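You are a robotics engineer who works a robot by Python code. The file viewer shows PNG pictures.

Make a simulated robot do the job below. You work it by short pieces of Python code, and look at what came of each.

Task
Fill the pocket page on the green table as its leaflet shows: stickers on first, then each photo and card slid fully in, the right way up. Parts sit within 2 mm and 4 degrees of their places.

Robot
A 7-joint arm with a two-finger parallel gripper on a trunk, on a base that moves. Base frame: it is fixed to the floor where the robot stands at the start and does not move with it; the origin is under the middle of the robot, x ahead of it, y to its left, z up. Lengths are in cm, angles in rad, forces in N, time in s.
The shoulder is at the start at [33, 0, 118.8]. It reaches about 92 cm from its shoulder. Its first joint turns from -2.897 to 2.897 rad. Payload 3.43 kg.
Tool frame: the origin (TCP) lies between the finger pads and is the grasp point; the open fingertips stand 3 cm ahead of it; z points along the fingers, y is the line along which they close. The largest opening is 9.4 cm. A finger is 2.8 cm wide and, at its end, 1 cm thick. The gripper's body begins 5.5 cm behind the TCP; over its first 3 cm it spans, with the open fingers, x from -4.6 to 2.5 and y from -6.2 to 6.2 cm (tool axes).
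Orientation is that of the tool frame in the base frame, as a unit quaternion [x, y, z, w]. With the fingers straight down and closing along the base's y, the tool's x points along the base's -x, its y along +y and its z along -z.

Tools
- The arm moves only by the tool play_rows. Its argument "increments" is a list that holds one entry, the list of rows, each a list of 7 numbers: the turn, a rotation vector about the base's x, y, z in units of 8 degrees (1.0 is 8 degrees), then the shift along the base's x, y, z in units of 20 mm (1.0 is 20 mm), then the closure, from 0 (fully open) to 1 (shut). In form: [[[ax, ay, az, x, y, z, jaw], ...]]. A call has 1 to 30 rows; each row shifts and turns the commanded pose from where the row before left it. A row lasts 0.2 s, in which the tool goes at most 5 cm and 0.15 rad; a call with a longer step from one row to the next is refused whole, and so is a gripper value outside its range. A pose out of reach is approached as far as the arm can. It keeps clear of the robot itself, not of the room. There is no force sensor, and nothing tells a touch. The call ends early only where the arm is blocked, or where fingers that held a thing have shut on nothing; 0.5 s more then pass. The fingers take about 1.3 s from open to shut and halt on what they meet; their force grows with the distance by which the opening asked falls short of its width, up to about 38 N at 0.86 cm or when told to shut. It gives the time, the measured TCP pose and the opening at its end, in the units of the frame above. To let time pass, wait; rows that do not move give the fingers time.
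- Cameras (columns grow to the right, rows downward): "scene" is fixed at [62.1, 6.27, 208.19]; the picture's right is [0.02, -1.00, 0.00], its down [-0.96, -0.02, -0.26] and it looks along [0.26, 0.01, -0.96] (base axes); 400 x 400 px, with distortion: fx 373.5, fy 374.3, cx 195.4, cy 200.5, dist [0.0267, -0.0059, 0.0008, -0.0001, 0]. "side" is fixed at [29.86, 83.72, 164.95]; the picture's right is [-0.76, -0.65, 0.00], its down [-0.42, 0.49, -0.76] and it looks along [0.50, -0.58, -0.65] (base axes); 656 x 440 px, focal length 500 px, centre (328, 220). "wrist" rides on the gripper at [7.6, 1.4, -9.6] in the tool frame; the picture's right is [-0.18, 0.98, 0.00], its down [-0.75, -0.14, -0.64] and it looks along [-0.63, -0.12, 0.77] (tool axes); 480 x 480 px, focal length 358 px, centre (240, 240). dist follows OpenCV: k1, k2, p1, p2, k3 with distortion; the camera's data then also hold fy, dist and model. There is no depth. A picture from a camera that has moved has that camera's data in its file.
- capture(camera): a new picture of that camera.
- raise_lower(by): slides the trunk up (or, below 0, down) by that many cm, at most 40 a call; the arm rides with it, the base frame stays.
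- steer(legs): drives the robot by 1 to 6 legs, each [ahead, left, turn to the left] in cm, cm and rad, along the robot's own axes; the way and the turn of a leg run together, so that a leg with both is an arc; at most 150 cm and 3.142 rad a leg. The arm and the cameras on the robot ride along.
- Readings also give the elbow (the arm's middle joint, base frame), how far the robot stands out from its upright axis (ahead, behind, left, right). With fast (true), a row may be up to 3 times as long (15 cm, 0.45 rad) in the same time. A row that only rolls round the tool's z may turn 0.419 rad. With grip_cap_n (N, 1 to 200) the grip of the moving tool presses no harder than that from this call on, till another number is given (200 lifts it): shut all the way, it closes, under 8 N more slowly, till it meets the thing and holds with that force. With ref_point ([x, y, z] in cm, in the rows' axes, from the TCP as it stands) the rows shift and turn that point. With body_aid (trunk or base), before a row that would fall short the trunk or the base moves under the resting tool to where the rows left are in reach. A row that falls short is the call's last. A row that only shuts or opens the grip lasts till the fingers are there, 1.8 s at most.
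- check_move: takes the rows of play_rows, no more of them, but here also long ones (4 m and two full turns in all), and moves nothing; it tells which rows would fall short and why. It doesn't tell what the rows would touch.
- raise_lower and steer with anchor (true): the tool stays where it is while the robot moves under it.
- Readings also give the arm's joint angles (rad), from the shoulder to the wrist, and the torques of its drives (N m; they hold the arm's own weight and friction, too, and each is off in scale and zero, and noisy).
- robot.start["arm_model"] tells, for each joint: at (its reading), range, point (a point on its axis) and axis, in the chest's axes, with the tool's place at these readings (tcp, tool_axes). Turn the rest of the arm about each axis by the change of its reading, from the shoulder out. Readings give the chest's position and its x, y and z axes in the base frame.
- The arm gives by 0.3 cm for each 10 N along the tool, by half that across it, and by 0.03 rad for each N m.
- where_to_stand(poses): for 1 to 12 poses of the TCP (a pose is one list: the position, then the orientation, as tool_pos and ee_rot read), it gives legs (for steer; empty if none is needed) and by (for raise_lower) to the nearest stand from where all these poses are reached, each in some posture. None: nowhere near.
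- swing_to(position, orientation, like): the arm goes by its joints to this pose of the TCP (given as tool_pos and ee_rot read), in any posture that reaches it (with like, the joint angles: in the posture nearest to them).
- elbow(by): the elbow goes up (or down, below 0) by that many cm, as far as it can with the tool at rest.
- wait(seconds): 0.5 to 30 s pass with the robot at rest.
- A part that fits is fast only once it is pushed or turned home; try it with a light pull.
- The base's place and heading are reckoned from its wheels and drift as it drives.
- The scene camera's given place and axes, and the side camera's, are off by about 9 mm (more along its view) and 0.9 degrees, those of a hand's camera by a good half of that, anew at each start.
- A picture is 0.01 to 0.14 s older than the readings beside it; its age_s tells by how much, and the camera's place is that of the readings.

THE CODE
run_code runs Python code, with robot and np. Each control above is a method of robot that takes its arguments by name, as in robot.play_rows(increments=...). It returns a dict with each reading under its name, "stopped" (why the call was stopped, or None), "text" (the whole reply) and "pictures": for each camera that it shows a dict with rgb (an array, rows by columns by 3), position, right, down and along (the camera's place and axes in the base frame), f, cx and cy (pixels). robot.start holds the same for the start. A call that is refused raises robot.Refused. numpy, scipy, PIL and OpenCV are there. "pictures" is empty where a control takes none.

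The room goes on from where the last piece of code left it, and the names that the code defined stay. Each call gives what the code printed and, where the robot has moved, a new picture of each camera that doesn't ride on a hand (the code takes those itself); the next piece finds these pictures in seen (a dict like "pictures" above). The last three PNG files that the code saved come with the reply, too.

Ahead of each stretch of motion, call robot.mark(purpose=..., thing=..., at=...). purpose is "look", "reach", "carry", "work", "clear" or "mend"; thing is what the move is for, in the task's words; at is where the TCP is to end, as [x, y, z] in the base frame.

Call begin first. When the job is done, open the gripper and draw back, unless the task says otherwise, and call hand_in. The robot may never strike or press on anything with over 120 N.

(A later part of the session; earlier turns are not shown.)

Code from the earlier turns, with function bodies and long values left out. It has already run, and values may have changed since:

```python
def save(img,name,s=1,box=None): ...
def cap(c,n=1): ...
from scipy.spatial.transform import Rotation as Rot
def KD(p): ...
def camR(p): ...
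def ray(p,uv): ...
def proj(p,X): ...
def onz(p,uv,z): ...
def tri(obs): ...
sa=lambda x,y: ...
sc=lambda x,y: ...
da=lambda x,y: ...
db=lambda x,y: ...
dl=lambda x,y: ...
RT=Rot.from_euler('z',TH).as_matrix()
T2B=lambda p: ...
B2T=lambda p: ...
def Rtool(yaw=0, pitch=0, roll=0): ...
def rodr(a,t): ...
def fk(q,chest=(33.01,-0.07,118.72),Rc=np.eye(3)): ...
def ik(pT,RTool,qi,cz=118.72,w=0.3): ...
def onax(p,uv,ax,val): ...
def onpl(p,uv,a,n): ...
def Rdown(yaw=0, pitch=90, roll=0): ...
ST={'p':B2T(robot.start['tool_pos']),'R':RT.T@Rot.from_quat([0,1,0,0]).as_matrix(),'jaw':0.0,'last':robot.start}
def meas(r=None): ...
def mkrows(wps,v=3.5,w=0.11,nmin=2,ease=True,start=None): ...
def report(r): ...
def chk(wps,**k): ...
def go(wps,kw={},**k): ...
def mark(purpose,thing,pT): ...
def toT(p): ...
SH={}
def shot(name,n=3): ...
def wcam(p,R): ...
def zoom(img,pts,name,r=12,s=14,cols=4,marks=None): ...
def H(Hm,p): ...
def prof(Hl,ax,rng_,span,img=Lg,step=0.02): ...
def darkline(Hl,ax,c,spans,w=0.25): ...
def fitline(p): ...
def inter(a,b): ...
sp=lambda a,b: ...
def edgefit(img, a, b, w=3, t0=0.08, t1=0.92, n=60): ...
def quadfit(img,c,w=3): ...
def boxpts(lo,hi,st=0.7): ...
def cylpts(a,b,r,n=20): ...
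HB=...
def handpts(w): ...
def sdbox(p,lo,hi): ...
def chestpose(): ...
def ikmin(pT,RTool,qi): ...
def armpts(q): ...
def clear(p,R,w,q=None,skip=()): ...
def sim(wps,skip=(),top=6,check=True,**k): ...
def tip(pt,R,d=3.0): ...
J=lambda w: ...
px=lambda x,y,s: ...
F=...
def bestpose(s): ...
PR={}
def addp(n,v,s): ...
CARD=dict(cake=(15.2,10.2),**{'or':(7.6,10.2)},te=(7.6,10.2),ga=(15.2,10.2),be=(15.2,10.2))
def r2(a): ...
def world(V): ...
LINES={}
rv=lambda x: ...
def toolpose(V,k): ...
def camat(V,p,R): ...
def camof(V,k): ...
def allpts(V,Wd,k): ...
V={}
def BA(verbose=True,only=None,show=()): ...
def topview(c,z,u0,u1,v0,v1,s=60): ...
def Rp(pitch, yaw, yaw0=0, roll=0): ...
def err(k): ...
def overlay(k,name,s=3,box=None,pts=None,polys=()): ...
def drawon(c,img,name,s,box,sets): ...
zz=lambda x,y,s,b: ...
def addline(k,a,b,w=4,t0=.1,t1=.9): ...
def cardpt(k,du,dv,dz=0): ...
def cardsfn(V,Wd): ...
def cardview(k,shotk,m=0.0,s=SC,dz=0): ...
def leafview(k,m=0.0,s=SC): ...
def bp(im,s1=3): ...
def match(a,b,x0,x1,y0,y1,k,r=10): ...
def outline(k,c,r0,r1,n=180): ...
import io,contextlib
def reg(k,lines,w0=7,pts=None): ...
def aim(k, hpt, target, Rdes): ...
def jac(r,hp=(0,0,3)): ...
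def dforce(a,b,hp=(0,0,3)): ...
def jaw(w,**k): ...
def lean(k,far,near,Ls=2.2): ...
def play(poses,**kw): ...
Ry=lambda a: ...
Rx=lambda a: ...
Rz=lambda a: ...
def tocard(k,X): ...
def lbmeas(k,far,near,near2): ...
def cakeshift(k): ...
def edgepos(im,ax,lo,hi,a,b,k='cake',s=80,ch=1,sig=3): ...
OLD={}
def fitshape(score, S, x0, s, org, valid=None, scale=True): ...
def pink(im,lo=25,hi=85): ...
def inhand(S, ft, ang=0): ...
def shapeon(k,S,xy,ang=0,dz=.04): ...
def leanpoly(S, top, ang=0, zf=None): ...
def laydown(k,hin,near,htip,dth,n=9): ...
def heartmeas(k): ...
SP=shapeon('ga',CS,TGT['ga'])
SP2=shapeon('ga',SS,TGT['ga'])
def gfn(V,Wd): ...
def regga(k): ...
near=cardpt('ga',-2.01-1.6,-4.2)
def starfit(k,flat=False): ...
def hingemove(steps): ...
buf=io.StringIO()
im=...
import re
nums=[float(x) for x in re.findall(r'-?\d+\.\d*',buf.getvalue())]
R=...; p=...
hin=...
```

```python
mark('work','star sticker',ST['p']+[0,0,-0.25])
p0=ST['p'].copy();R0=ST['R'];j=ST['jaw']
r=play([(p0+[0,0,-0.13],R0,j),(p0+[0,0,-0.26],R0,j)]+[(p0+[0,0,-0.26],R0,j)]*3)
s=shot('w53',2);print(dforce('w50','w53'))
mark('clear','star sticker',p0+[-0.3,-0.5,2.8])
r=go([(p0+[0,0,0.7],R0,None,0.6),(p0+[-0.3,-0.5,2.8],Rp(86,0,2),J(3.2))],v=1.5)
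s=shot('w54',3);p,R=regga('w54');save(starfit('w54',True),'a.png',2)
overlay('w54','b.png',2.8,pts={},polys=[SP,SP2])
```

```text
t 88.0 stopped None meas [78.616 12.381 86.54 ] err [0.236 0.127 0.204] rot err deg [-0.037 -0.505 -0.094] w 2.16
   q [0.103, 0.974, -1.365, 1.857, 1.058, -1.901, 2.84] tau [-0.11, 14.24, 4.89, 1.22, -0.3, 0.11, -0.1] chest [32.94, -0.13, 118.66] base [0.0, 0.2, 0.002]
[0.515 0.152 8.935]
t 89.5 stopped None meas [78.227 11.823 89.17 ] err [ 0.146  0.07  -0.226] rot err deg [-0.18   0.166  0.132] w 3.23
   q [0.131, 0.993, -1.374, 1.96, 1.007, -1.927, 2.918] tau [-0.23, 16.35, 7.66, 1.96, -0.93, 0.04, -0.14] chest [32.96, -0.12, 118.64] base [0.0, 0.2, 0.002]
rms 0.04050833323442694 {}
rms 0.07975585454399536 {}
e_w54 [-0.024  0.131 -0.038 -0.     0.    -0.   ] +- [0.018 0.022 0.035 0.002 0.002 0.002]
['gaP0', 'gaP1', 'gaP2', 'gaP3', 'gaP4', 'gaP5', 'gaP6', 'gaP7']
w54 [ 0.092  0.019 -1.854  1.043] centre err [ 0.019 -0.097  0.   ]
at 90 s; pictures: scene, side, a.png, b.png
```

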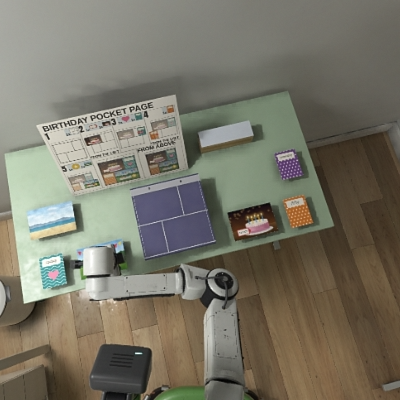

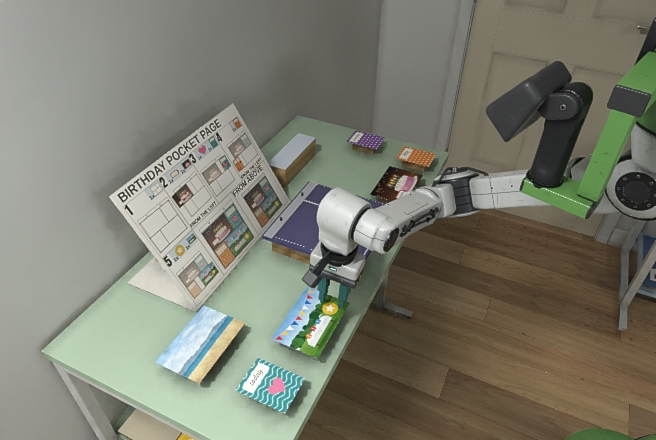

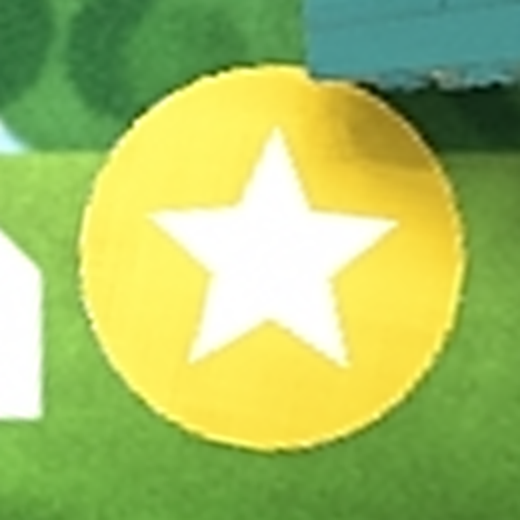

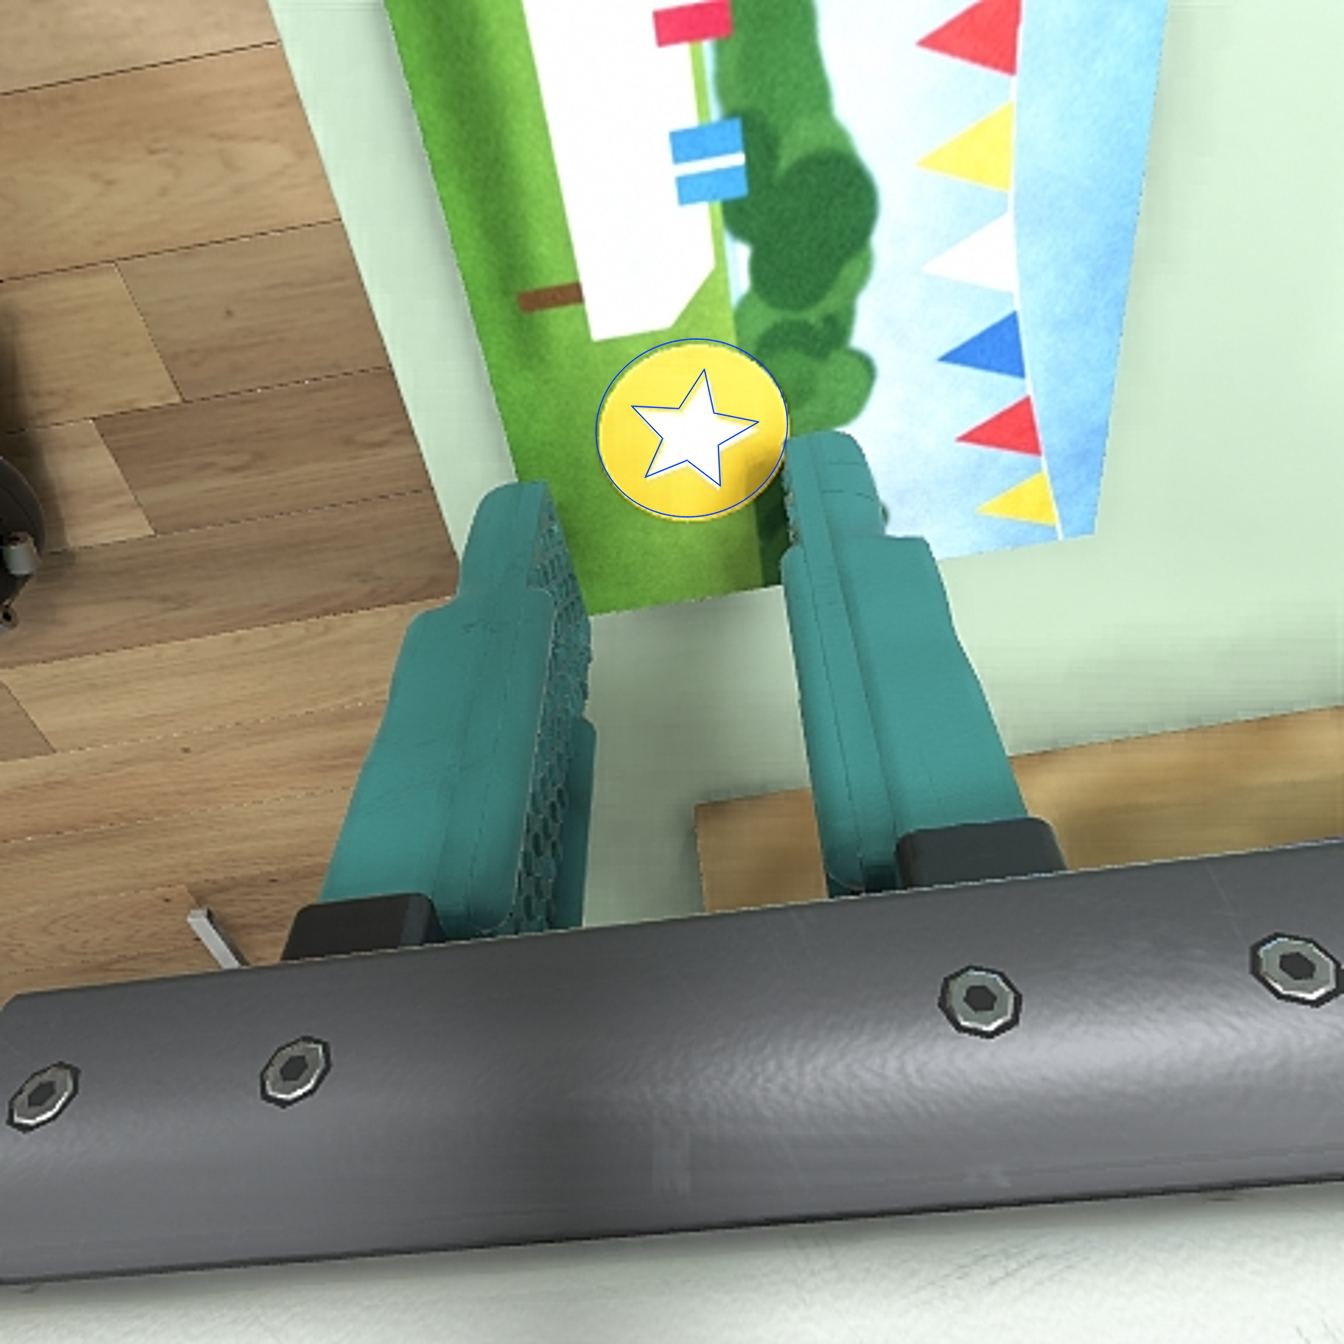

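```python
for k in ['w%d'%i for i in range(40,55)]:
    OLD[k]=LINES.pop(k,None);PR.pop('e_'+k,None);F.pop(k,None)
cT=camat(V,np.zeros(3),np.eye(3))
for z in (-5.5,-5.8,-6.1,-6.4,-6.7):
    print(z,[np.round(onax(cT,px(*uv,3),2,z),2) for uv in [(45,1175),(316,1149),(1049,1072),(1388,1037)]],'corner',onax(cT,(-1,360),2,z))
def simseq(seq,cz,qi=None,base=None):
    last=ST['last'];L2=dict(last);L2['chest position']=[32.96,-0.1,cz]
    if base is not None:
        L2['chest position']=list(T2B([base[0],base[1],cz]));L2['chest axes']=Rz(base[2]).T
    ST['last']=L2;q=np.array(last['joint angles'] if qi is None else qi);s0=dict(ST)
    try:
        q,e=ikmin(ST['p'],ST['R'],q)
        for nm,p,R in seq:
            rows,pp,RR=mkrows([(p,R)],start=s0,ease=False,v=4.5,w=0.14);em=0;dq=0
            for i in range(len(rows)):
                qn,e=ikmin(pp[i],RR[i].as_matrix(),q);em=max(em,e);dq=max(dq,np.abs(qn-q).max());q=qn
            cl=min((v,k) for k,v in clear(p,R,0,q).items() if k[0] not in('fup','flo'))
            print(f'{nm:9s}',np.round(q,2),'err',round(em,2),'dq',round(dq,2),cl[1],round(cl[0],1));s0=dict(p=p,R=R,jaw=0)
    finally: ST['last']=last
T_=lambda n,pt,yaw,pit:(n,tip(pt,Rtool(yaw,pit)),Rtool(yaw,pit))
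SEQ=[T_('via',[76,-10,92],0,40),T_('ckpick',[77,-28.7,83.45],0,0),T_('up',[77,-28,91],0,6),T_('ckin0',[89,17,87.8],0,10),T_('ckin1',[89,7.4,87.5],0,10),T_('ckpush',[93,9,87.5],-25,25),T_('ckpush1',[93,3,87.5],-25,25),
 T_('tepick',[76.8,29.7,83.45],0,0),T_('up',[77,28,91],0,6),T_('tein0',[89,-28,87.8],0,10),T_('tepush',[93,-22.5,87.5],20,25),T_('orpick',[77,-48.5,83.45],0,0),T_('up',[77,-47,91],0,3),T_('orin',[78.3,9,87.5],0,3),T_('orpush',[82.7,3,87.5],-15,25),T_('gapick',[76.6,9.8,83.45],0,0),T_('up',[77,9,91],0,3),T_('gain',[78.3,-35.6,87.5],0,3),T_('gapush',[82.7,-22.5,87.5],15,25)]
for cz in (118.7,106):
    print('cz',cz);simseq(SEQ,cz)
```

```text
-5.5 [array([ 0.95, -5.38, -5.5 ]), array([ 0.92, -3.13, -5.5 ]), array([ 0.94,  2.35, -5.5 ]), array([ 0.94,  4.6 , -5.5 ])] corner [ 2.225 -4.927 -5.5  ]
-5.8 [array([ 1.45, -4.9 , -5.8 ]), array([ 1.43, -2.81, -5.8 ]), array([ 1.45,  2.28, -5.8 ]), array([ 1.45,  4.37, -5.8 ])] corner [ 2.639 -4.479 -5.8  ]
-6.1 [array([ 1.96, -4.42, -6.1 ]), array([ 1.94, -2.49, -6.1 ]), array([ 1.95,  2.2 , -6.1 ]), array([ 1.95,  4.13, -6.1 ])] corner [ 3.053 -4.031 -6.1  ]
-6.4 [array([ 2.47, -3.94, -6.4 ]), array([ 2.44, -2.17, -6.4 ]), array([ 2.46,  2.12, -6.4 ]), array([ 2.46,  3.89, -6.4 ])] corner [ 3.468 -3.582 -6.4  ]
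-6.7 [array([ 2.97, -3.46, -6.7 ]), array([ 2.95, -1.85, -6.7 ]), array([ 2.97,  2.05, -6.7 ]), array([ 2.97,  3.65, -6.7 ])] corner [ 3.882 -3.134 -6.7  ]
cz 118.7
via       [ 1.1   0.99 -2.05  2.56  0.05 -1.49  2.75] err 0.01 dq 0.19 ('rail', 'board') 11.9
ckpick    [ 2.25  0.47 -2.35  1.82 -0.67  0.17  2.57] err 0.02 dq 0.38 ('rail', 'table') 5.1
up        [ 1.9   0.78 -2.22  2.11 -0.53 -0.25  2.7 ] err 0.01 dq 0.21 ('rail', 'cake') 8.7
ckin0     [ 1.59 -0.25 -2.44  1.58 -1.17 -0.68  2.57] err 0.0 dq 0.12 ('rail', 'garden') 1.0
ckin1     [ 1.64 -0.09 -2.4   1.76 -0.93 -0.65  2.42] err 0.0 dq 0.08 ('motor', 'board') 0.3
ckpush    [ 1.74 -0.54 -2.39  1.42 -1.23 -1.03  2.52] err 0.0 dq 0.11 ('rail', 'garden') 3.2
ckpush1   [ 1.77 -0.47 -2.35  1.55 -1.11 -1.    2.39] err 0.0 dq 0.07 ('motor', 'board') 2.2
tepick    [ 1.34 -0.21 -2.56  1.42 -1.57 -0.95  3.  ] err 3.33 dq 0.16 ('rail', 'table') 5.3
up        [ 1.32 -0.25 -2.55  1.6  -1.43 -0.99  2.79] err 0.13 dq 0.21 ('rail', 'teal') 8.4
tein0     [ 1.42  0.7  -1.89  1.82 -0.38 -0.33  2.63] err 0.0 dq 0.11 ('rail', 'cake') 1.0
tepush    [ 1.1   1.22 -2.02  1.77  0.04 -0.22  2.73] err 0.0 dq 0.14 ('rail', 'board') 2.2
orpick    [ 1.74  0.75 -1.86  1.45 -0.09  0.41  2.36] err 0.0 dq 0.13 ('rail', 'table') 5.1
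up        [ 1.78  0.9  -1.9   1.72 -0.11  0.19  2.51] err 0.0 dq 0.14 ('rail', 'orange') 8.3
orin      [ 1.46  0.24 -2.57  1.9  -1.27 -0.89  2.94] err 0.02 dq 0.28 ('rail', 'table') 5.1
orpush    [ 1.57 -0.07 -2.44  1.98 -0.86 -1.21  2.37] err 0.01 dq 0.15 ('rail', 'board') 3.4
gapick    [ 1.39  0.27 -2.57  1.84 -1.32 -0.94  3.  ] err 2.75 dq 0.22 ('rail', 'table') 5.5
up        [ 1.39  0.25 -2.55  2.02 -1.2  -0.97  2.82] err 0.15 dq 0.19 ('rail', 'garden') 8.1
gain      [ 1.92  0.64 -2.    1.78 -0.83  0.15  2.97] err 0.01 dq 0.16 ('rail', 'table') 5.1
gapush    [ 1.35  1.26 -2.19  2.04 -0.31 -0.36  3.  ] err 0.01 dq 0.18 ('rail', 'board') 3.5
cz 106
via       [-0.09  0.37 -0.41  2.57 -0.09 -2.01  1.77] err 3.03 dq 0.92 ('rail', 'board') 11.9
ckpick    [-0.7   1.22  1.96  2.37  0.52 -2.01 -0.01] err 0.3 dq 1.53 ('rail', 'table') 5.1
up        [-0.75  1.22  1.65  2.5   0.26 -2.01  0.21] err 0.01 dq 0.17 ('elbow', 'board') 6.7
ckin0     [-1.78  1.62  1.84  2.03  0.18 -0.51 -0.22] err 0.0 dq 0.15 ('rail', 'garden') 1.0
ckin1     [-1.65  1.59  1.83  2.18  0.11 -0.79 -0.15] err 0.0 dq 0.09 ('motor', 'board') 0.3
ckpush    [-1.52  1.88  1.96  1.79  0.06  0.02 -0.29] err 0.0 dq 0.21 ('rail', 'garden') 3.2
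ckpush1   [-1.44  1.92  1.97  1.89 -0.   -0.14 -0.3 ] err 0.0 dq 0.08 ('motor', 'board') 2.2
tepick    [-2.27  1.18  1.71  1.91  0.46  0.07 -0.04] err 0.0 dq 0.14 ('rail', 'table') 5.3
up        [-2.22  1.54  1.73  2.06  0.24 -0.12 -0.15] err 0.01 dq 0.18 ('rail', 'teal') 8.4
tein0     [-0.8   1.19  1.56  2.14  0.15 -1.6   0.21] err 0.0 dq 0.15 ('rail', 'cake') 1.0
tepush    [-0.7   1.19  1.32  1.9  -0.08 -1.83  0.26] err 0.0 dq 0.07 ('rail', 'board') 2.2
orpick    [-0.13  1.13  1.66  1.87  0.47 -2.01  0.06] err 0.0 dq 0.1 ('rail', 'table') 5.1
up        [-0.19  1.08  1.43  2.05  0.5  -2.01  0.35] err 0.01 dq 0.15 ('elbow', 'board') 4.5
orin      [-1.34  2.06  2.57  2.49  0.63 -1.46 -0.96] err 1.03 dq 0.52 ('rail', 'table') 5.1
orpush    [-1.47  2.16  2.16  2.36  0.27 -0.65 -0.78] err 0.01 dq 0.24 ('rail', 'board') 3.4
gapick    [-1.76  1.69  2.33  2.45  0.84 -1.15 -0.62] err 0.0 dq 0.17 ('rail', 'table') 5.5
up        [-1.75  1.93  2.15  2.56  0.56 -1.13 -0.66] err 0.0 dq 0.14 ('rail', 'garden') 8.1
gain      [-2.12 -0.1   2.57  2.34  0.85 -1.06  1.1 ] err 0.37 dq 0.73 ('rail', 'table') 5.1
gapush    [-2.32 -0.33  2.4   2.39  0.66 -1.48  1.44] err 0.0 dq 0.11 ('rail', 'board') 3.5
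at 90 s; pictures: none, as the robot has not moved
```

```python
import time
print(ST); print(robot.start['arm_model']); print(V['pg'],V['pgg'],V['zc'],CARD)
print(SEQ)
save(SH['w54']['s']['rgb'],'s.png',2.5);save(SH['w54']['d']['rgb'],'d.png',2);save(SH['w54']['w']['rgb'],'w.png',2)
```

```text
{'p': array([78.08 , 11.754, 89.396]), 'R': array([[-0.035,  0.997,  0.07 ],
       [ 0.999,  0.035,  0.002],
       [ 0.   ,  0.07 , -0.998]]), 'jaw': 0.6595744680851063, 'last': {'stopped': None, 'text': "time: 89.5\ntool_pos: [72.39, 31.92, 89.17]\nee_rot: [0.592, 0.805, 0.026, 0.021]\ngripper_width: 3.23\njoint angles: [0.131, 0.993, -1.374, 1.96, 1.007, -1.927, 2.918]\njoint torques: [-0.23, 16.35, 7.66, 1.96, -0.93, 0.04, -0.14]\nelbow: [64.75, -0.31, 99.33]\njoints allow a turn about the tool's z of: [0.0, -6.109]\ntrunk travel left (down, up): [-38.3, 22.7]\nrobot x, y, heading: [0.0, 0.2, 0.002]\nstands out: [77.4, 45.0, 42.0, 29.0]\nchest position: [32.96, -0.12, 118.64]\nchest axes: [[1.0, 0.0, -0.0002], [0.0, 1.0, -0.0001], [0.0002, 0.0001, 1.0]]", 'time': 89.5, 'tool_pos': [72.39, 31.92, 89.17], 'ee_rot': [0.592, 0.805, 0.026, 0.021], 'gripper_width': 3.23, 'joint angles': [0.131, 0.993, -1.374, 1.96, 1.007, -1.927, 2.918], 'joint torques': [-0.23, 16.35, 7.66, 1.96, -0.93, 0.04, -0.14], 'elbow': [64.75, -0.31, 99.33], "joints allow a turn about the tool's z of": [0.0, -6.109], 'trunk travel left (down, up)': [-38.3, 22.7], 'robot x, y, heading': [0.0, 0.2, 0.002], 'stands out': [77.4, 45.0, 42.0, 29.0], 'chest position': [32.96, -0.12, 118.64], 'chest axes': [[1.0, 0.0, -0.0002], [0.0, 1.0, -0.0001], [0.0002, 0.0001, 1.0]], 'pictures': {}}}
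{'at': [2.07083, 1.58581, -1.0835, 1.97362, 1.79088, -2.00992, -0.04346], 'range': [[-2.86234, 2.86234], [-1.15192, 2.16421], [-2.56563, 2.56563], [0.03491, 2.56563], [-2.86234, 2.86234], [-2.00713, 2.00713], [-3.00197, 3.00197]], 'point': [[-0.01, 0.01, 10.02], [-0.01, 0.01, 0.02], [-5.35, -9.75, 0.19], [-14.87, -34.11, 2.34], [-5.86, -38.17, 7.55], [14.08, -45.53, 17.06], [14.08, -45.52, 10.06]], 'axis': [[0.0001, -0.0001, -1.0], [-0.8776, 0.4794, -0.0001], [-0.4794, -0.8775, 0.015], [-0.4047, 0.2362, 0.8834], [0.9043, -0.0401, 0.4249], [-0.0442, -0.999, -0.0003], [-0.0003, 0.0003, -1.0]], 'slides': [False, False, False, False, False, False, False], 'tcp': [14.08, -45.52, -3.44], 'tool_axes': [[-1.0, 0.0007, 0.0003], [0.0007, 1.0, 0.0003], [-0.0003, 0.0003, -1.0]]}
[88.023 -9.398  0.004 87.55 ] [11.806 10.58   3.739  0.583  0.015  0.102 11.21  13.037  1.122] [83.472] {'cake': (15.2, 10.2), 'or': (7.6, 10.2), 'te': (7.6, 10.2), 'ga': (15.2, 10.2), 'be': (15.2, 10.2)}
[('via', array([ 73.702, -10.   ,  93.928]), array([[ 0.   ,  0.643,  0.766],
       [ 1.   ,  0.   ,  0.   ],
       [ 0.   ,  0.766, -0.643]])), ('ckpick', array([ 74.  , -28.7 ,  83.45]), array([[0., 0., 1.],
       [1., 0., 0.],
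       [0., 1., 0.]])), ('up', array([ 74.016, -28.   ,  91.314]), array([[ 0.   ,  0.105,  0.995],
       [ 1.   ,  0.   ,  0.   ],
       [ 0.   ,  0.995, -0.105]])), ('ckin0', array([86.046, 17.   , 88.321]), array([[ 0.   ,  0.174,  0.985],
       [ 1.   ,  0.   ,  0.   ],
       [ 0.   ,  0.985, -0.174]])), ('ckin1', array([86.046,  7.4  , 88.021]), array([[ 0.   ,  0.174,  0.985],
       [ 1.   ,  0.   ,  0.   ],
       [ 0.   ,  0.985, -0.174]])), ('ckpush', array([90.536, 10.149, 88.768]), array([[ 0.423,  0.383,  0.821],
       [ 0.906, -0.179, -0.383],
       [ 0.   ,  0.906, -0.423]])), ('ckpush1', array([90.536,  4.149, 88.768]), array([[ 0.423,  0.383,  0.821],
       [ 0.906, -0.179, -0.383],
       [ 0.   ,  0.906, -0.423]])), ('tepick', array([73.8 , 29.7 , 83.45]), array([[0., 0., 1.],
       [1., 0., 0.],
       [0., 1., 0.]])), ('up', array([74.016, 28.   , 91.314]), array([[ 0.   ,  0.105,  0.995],
       [ 1.   ,  0.   ,  0.   ],
       [ 0.   ,  0.995, -0.105]])), ('tein0', array([ 86.046, -28.   ,  88.321]), array([[ 0.   ,  0.174,  0.985],
       [ 1.   ,  0.   ,  0.   ],
       [ 0.   ,  0.985, -0.174]])), ('tepush', array([ 90.445, -23.43 ,  88.768]), array([[-0.342,  0.397,  0.852],
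       [ 0.94 ,  0.145,  0.31 ],
       [ 0.   ,  0.906, -0.423]])), ('orpick', array([ 74.  , -48.5 ,  83.45]), array([[0., 0., 1.],
       [1., 0., 0.],
       [0., 1., 0.]])), ('up', array([ 74.004, -47.   ,  91.157]), array([[ 0.   ,  0.052,  0.999],
       [ 1.   ,  0.   ,  0.   ],
       [ 0.   ,  0.999, -0.052]])), ('orin', array([75.304,  9.   , 87.657]), array([[ 0.   ,  0.052,  0.999],
       [ 1.   ,  0.   ,  0.   ],
       [ 0.   ,  0.999, -0.052]])), ('orpush', array([80.074,  3.704, 88.768]), array([[ 0.259,  0.408,  0.875],
       [ 0.966, -0.109, -0.235],
       [ 0.   ,  0.906, -0.423]])), ('gapick', array([73.6 ,  9.8 , 83.45]), array([[0., 0., 1.],
       [1., 0., 0.],
       [0., 1., 0.]])), ('up', array([74.004,  9.   , 91.157]), array([[ 0.   ,  0.052,  0.999],
       [ 1.   ,  0.   ,  0.   ],
       [ 0.   ,  0.999, -0.052]])), ('gain', array([ 75.304, -35.6  ,  87.657]), array([[ 0.   ,  0.052,  0.999],
       [ 1.   ,  0.   ,  0.   ],
       [ 0.   ,  0.999, -0.052]])), ('gapush', array([ 80.074, -23.204,  88.768]), array([[-0.259,  0.408,  0.875],
       [ 0.966,  0.109,  0.235],
       [ 0.   ,  0.906, -0.423]]))]
at 90 s; pictures: s.png, d.png, w.png
```

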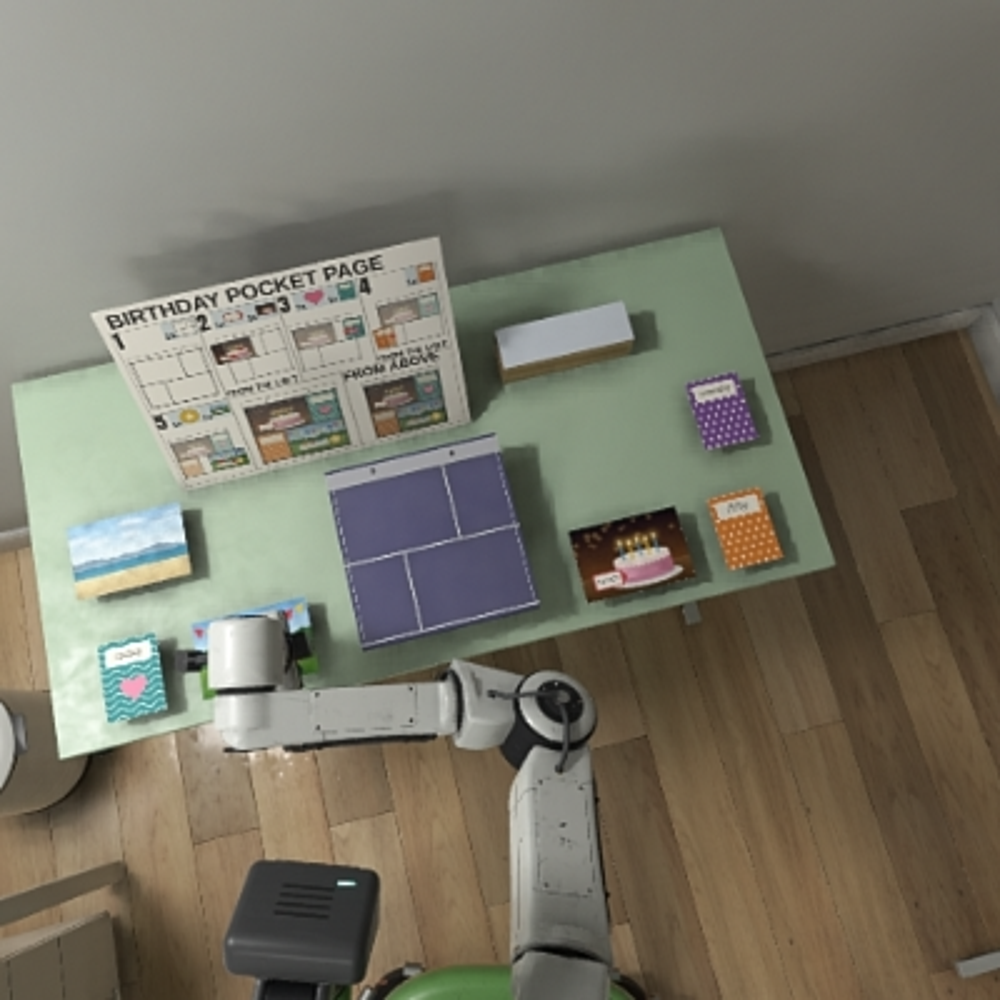

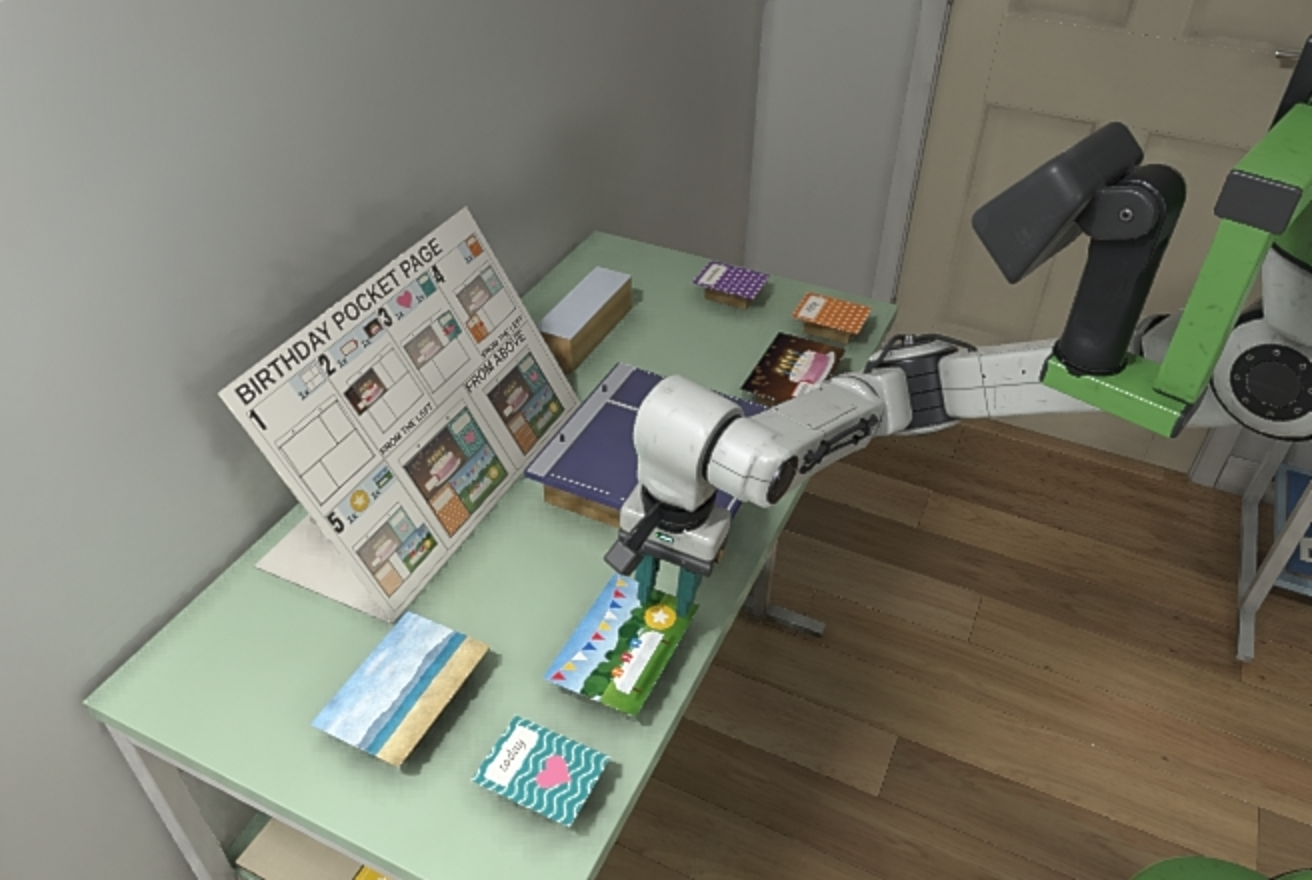

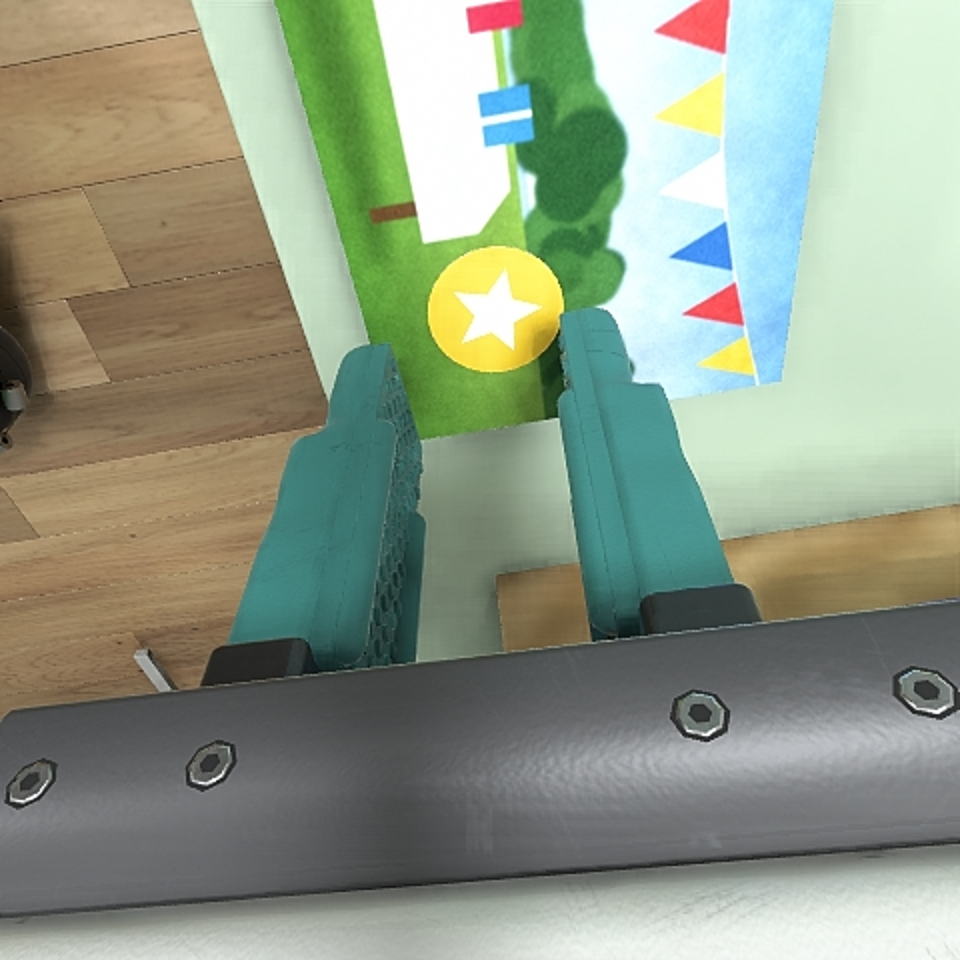

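```python
def chkseq(seq):
    ps=np.array([ST['p']]+[s[1] for s in seq]);R2=Rot.from_matrix([ST['R']]+[s[2] for s in seq])
    r2=np.c_[T2B((R2[1:]*R2[:-1].inv()).as_rotvec())/np.radians(8),T2B(np.diff(ps,axis=0))/2,np.full(len(seq),ST['jaw'])]
    try: print(robot.check_move(increments=[r2.tolist()])['text'])
    except robot.Refused as e: print('refused',e)
chkseq(SEQ[:16])
def pose7(p,R): return np.r_[T2B(p),Rot.from_matrix(RT@R).as_quat()].tolist()
print(robot.where_to_stand(poses=[pose7(s[1],s[2]) for s in SEQ if s[0] not in('via','up','ckpush1','ckin1')][:12])['text'])
simseq(SEQ,118.65)
```

```text
would fall short: row 8, 16 (row 8: joint 3, 7 at its end (1 is at the shoulder); short by 7.9 cm and 0.157 rad; another posture of the arm reaches the last pose; with body_aid the robot looks for a place from which the rows are in reach)
legs: []
by: 0.0
via       [ 1.1   0.99 -2.05  2.56  0.05 -1.49  2.75] err 0.01 dq 0.19 ('rail', 'board') 11.9
ckpick    [ 2.25  0.47 -2.35  1.82 -0.67  0.17  2.57] err 0.02 dq 0.38 ('rail', 'table') 5.1
up        [ 1.9   0.78 -2.22  2.11 -0.53 -0.25  2.7 ] err 0.01 dq 0.21 ('rail', 'cake') 8.7
ckin0     [ 1.59 -0.26 -2.44  1.58 -1.17 -0.68  2.56] err 0.0 dq 0.12 ('rail', 'garden') 1.0
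ckin1     [ 1.64 -0.09 -2.4   1.76 -0.93 -0.65  2.41] err 0.0 dq 0.08 ('motor', 'board') 0.3
ckpush    [ 1.74 -0.54 -2.39  1.42 -1.23 -1.03  2.51] err 0.0 dq 0.11 ('rail', 'garden') 3.2
ckpush1   [ 1.77 -0.47 -2.35  1.55 -1.11 -1.    2.39] err 0.0 dq 0.07 ('motor', 'board') 2.2
tepick    [ 1.34 -0.21 -2.56  1.42 -1.57 -0.95  3.  ] err 3.3 dq 0.16 ('rail', 'table') 5.3
up        [ 1.32 -0.25 -2.55  1.6  -1.43 -0.99  2.79] err 0.1 dq 0.21 ('rail', 'teal') 8.4
tein0     [ 1.42  0.7  -1.89  1.82 -0.37 -0.33  2.63] err 0.0 dq 0.11 ('rail', 'cake') 1.0
tepush    [ 1.1   1.22 -2.02  1.77  0.04 -0.22  2.73] err 0.0 dq 0.14 ('rail', 'board') 2.2
orpick    [ 1.74  0.75 -1.86  1.45 -0.09  0.41  2.36] err 0.0 dq 0.13 ('rail', 'table') 5.1
up        [ 1.78  0.9  -1.9   1.72 -0.1   0.18  2.51] err 0.0 dq 0.14 ('rail', 'orange') 8.3
orin      [ 1.46  0.24 -2.57  1.9  -1.27 -0.89  2.93] err 0.02 dq 0.28 ('rail', 'table') 5.1
orpush    [ 1.57 -0.08 -2.44  1.98 -0.86 -1.21  2.37] err 0.01 dq 0.15 ('rail', 'board') 3.4
gapick    [ 1.39  0.27 -2.57  1.84 -1.32 -0.94  3.  ] err 2.72 dq 0.22 ('rail', 'table') 5.5
up        [ 1.39  0.25 -2.55  2.02 -1.19 -0.97  2.81] err 0.12 dq 0.19 ('rail', 'garden') 8.1
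gain      [ 1.92  0.64 -2.    1.78 -0.83  0.14  2.97] err 0.01 dq 0.16 ('rail', 'table') 5.1
gapush    [ 1.35  1.26 -2.19  2.04 -0.31 -0.36  3.  ] err 0.01 dq 0.18 ('rail', 'board') 3.5
at 90 s; pictures: scene, side
```

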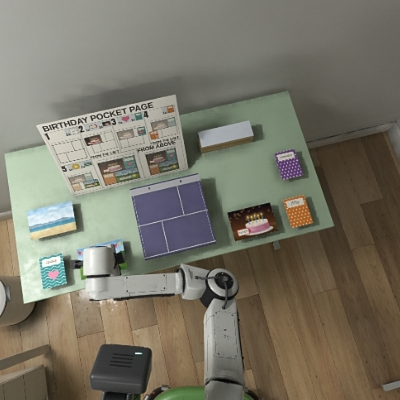

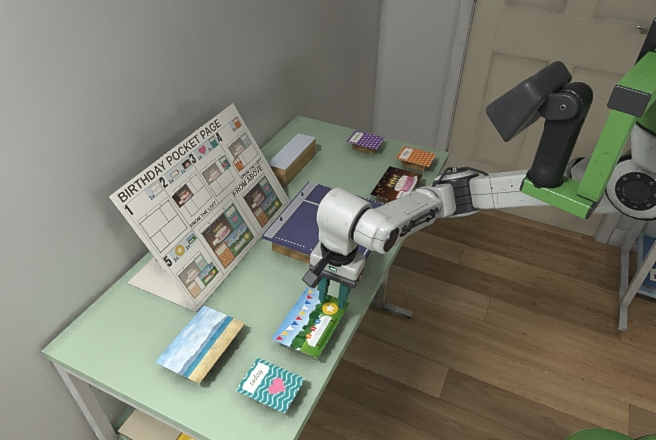

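```python
print({k:(v.min(0),v.max(0)) for k,v in HB.items()})
for yw in (-30,-45):
    R0=Rtool(yw,0);R1=Rtool(yw,10);R2=Rtool(yw,25);Rv=Rtool(yw*.6,40)
    S=[('via',tip([75,-10,92],Rv),Rv),('pre',tip([74.5,-26,83.6],R0),R0),('pick',tip([77,-28.5,83.45],R0),R0),('up',tip([77,-28.5,90],R0),R0),('mid',tip([83,-5,92],R0),R0),('in0',tip([88.9,16.6,91],R1),R1),('in0',tip([88.9,16.6,87.5],R1),R1),('in1',tip([88.9,3.7,87.5],R1),R1),('push',tip([92,6,87.4],R2),R2),('push',tip([92,3,87.4],R2),R2)]
    print(yw);simseq(S,118.65);chkseq(S)
```

```text
{'rail': (array([-2.3, -4.9, -7.5]), array([ 2.3,  4.9, -5.5])), 'body': (array([ -2.5,  -4.9, -11. ]), array([ 2.5,  4.9, -7.5])), 'motor': (array([ -4.6,  -2.2, -11.5]), array([-2.5,  2.2, -7. ])), 'flange': (array([ -3.885,  -3.885, -20.5  ]), array([  3.885,   3.885, -11.   ])), 'cam': (array([  3.226,  -0.188, -13.152]), array([10.552,  3.277, -8.622]))}
-30
via       [ 0.9   0.92 -2.02  2.53 -0.07 -1.87  3.  ] err 0.01 dq 0.17 ('rail', 'board') 11.8
pre       [ 2.17  0.46 -2.57  1.97 -1.2  -0.7   3.  ] err 3.43 dq 0.38 ('rail', 'table') 5.3
pick      [ 2.33  0.35 -2.57  1.88 -1.25 -0.52  3.  ] err 2.82 dq 0.09 ('rail', 'table') 2.8
up        [ 2.3   0.36 -2.55  2.02 -1.16 -0.58  2.89] err 0.65 dq 0.11 ('rail', 'table') 5.8
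mid       [ 1.8   0.02 -2.57  1.83 -1.42 -1.04  2.86] err 0.0 dq 0.13 ('rail', 'board') -0.1
in0       [ 1.71 -0.53 -2.57  1.25 -1.6  -1.17  2.92] err 0.0 dq 0.15 ('wrist', 'teal') 3.8
in0       [ 1.72 -0.5  -2.57  1.19 -1.62 -1.16  3.  ] err 0.37 dq 0.05 ('rail', 'garden') 0.7
in1       [ 1.76 -0.28 -2.49  1.51 -1.44 -1.04  2.84] err 0.0 dq 0.11 ('rail', 'garden') 0.7
push      [ 1.79 -0.49 -2.45  1.45 -1.22 -1.12  2.56] err 0.0 dq 0.15 ('rail', 'garden') 3.1
push      [ 1.81 -0.46 -2.43  1.52 -1.17 -1.1   2.51] err 0.0 dq 0.03 ('motor', 'board') 2.6
would fall short: row 2, 3, 4 (row 2: joint 3, 7 at its end (1 is at the shoulder); short by 3.7 cm and 0.157 rad; another posture of the arm reaches the last pose; with body_aid the robot looks for a place from which the rows are in reach)
-45
via       [ 0.82  0.61 -1.84  2.43 -0.29 -2.01  2.77] err 1.5 dq 0.31 ('rail', 'board') 11.1
pre       [ 2.07  0.33 -2.57  1.9  -1.29 -1.06  3.  ] err 3.22 dq 0.49 ('rail', 'table') 3.5
pick      [ 2.22  0.25 -2.57  1.82 -1.32 -0.89  3.  ] err 2.86 dq 0.09 ('rail', 'table') 1.0
up        [ 2.23  0.24 -2.56  1.94 -1.3  -0.9   2.93] err 0.81 dq 0.07 ('cam', 'board') 3.1
mid       [ 1.83 -0.15 -2.57  1.65 -1.58 -1.25  2.92] err 0.0 dq 0.1 ('rail', 'board') -0.5
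in0       [ 1.77 -0.67 -2.57  1.05 -1.7  -1.39  3.  ] err 2.0 dq 0.14 ('wrist', 'teal') 3.3
in0       [ 1.76 -0.63 -2.57  1.05 -1.66 -1.38  3.  ] err 3.63 dq 0.02 ('rail', 'garden') 0.7
in1       [ 1.85 -0.44 -2.55  1.28 -1.6  -1.27  3.  ] err 2.26 dq 0.08 ('wrist', 'garden') -0.6
push      [ 1.87 -0.62 -2.49  1.22 -1.42 -1.29  2.83] err 0.0 dq 0.1 ('rail', 'garden') 3.1
push      [ 1.88 -0.58 -2.48  1.29 -1.39 -1.26  2.77] err 0.0 dq 0.04 ('rail', 'garden') 3.1
would fall short: row 1, 2, 3, 4, 6, 7, 8 (row 1: joint 6, 7 at its end (1 is at the shoulder); short by 15.3 cm and 0.663 rad; another posture of the arm reaches the last pose; with body_aid the robot looks for a place from which the rows are in reach)
at 90 s; pictures: scene, side
```

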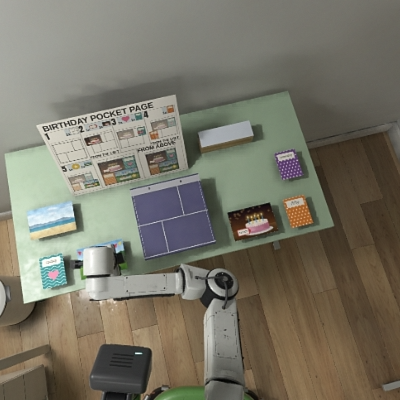

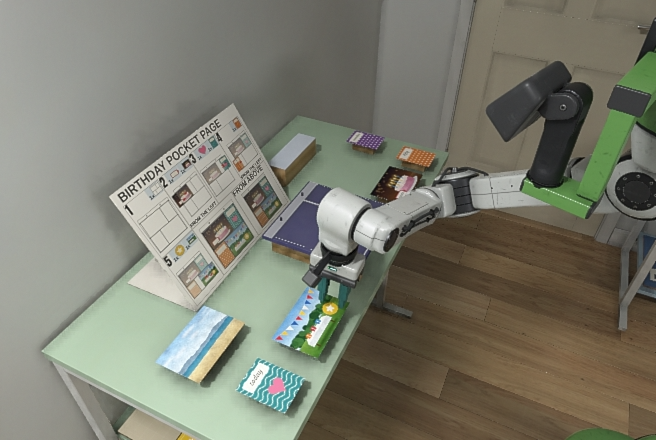

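```python
save(SH['w36']['w']['rgb'],'a.png',2.2);save(SH['w39']['w']['rgb'],'b.png',2.2);save(SH['w2']['w']['rgb'],'c.png',2.2)
```

```text
at 90 s; pictures: a.png, b.png, c.png
```

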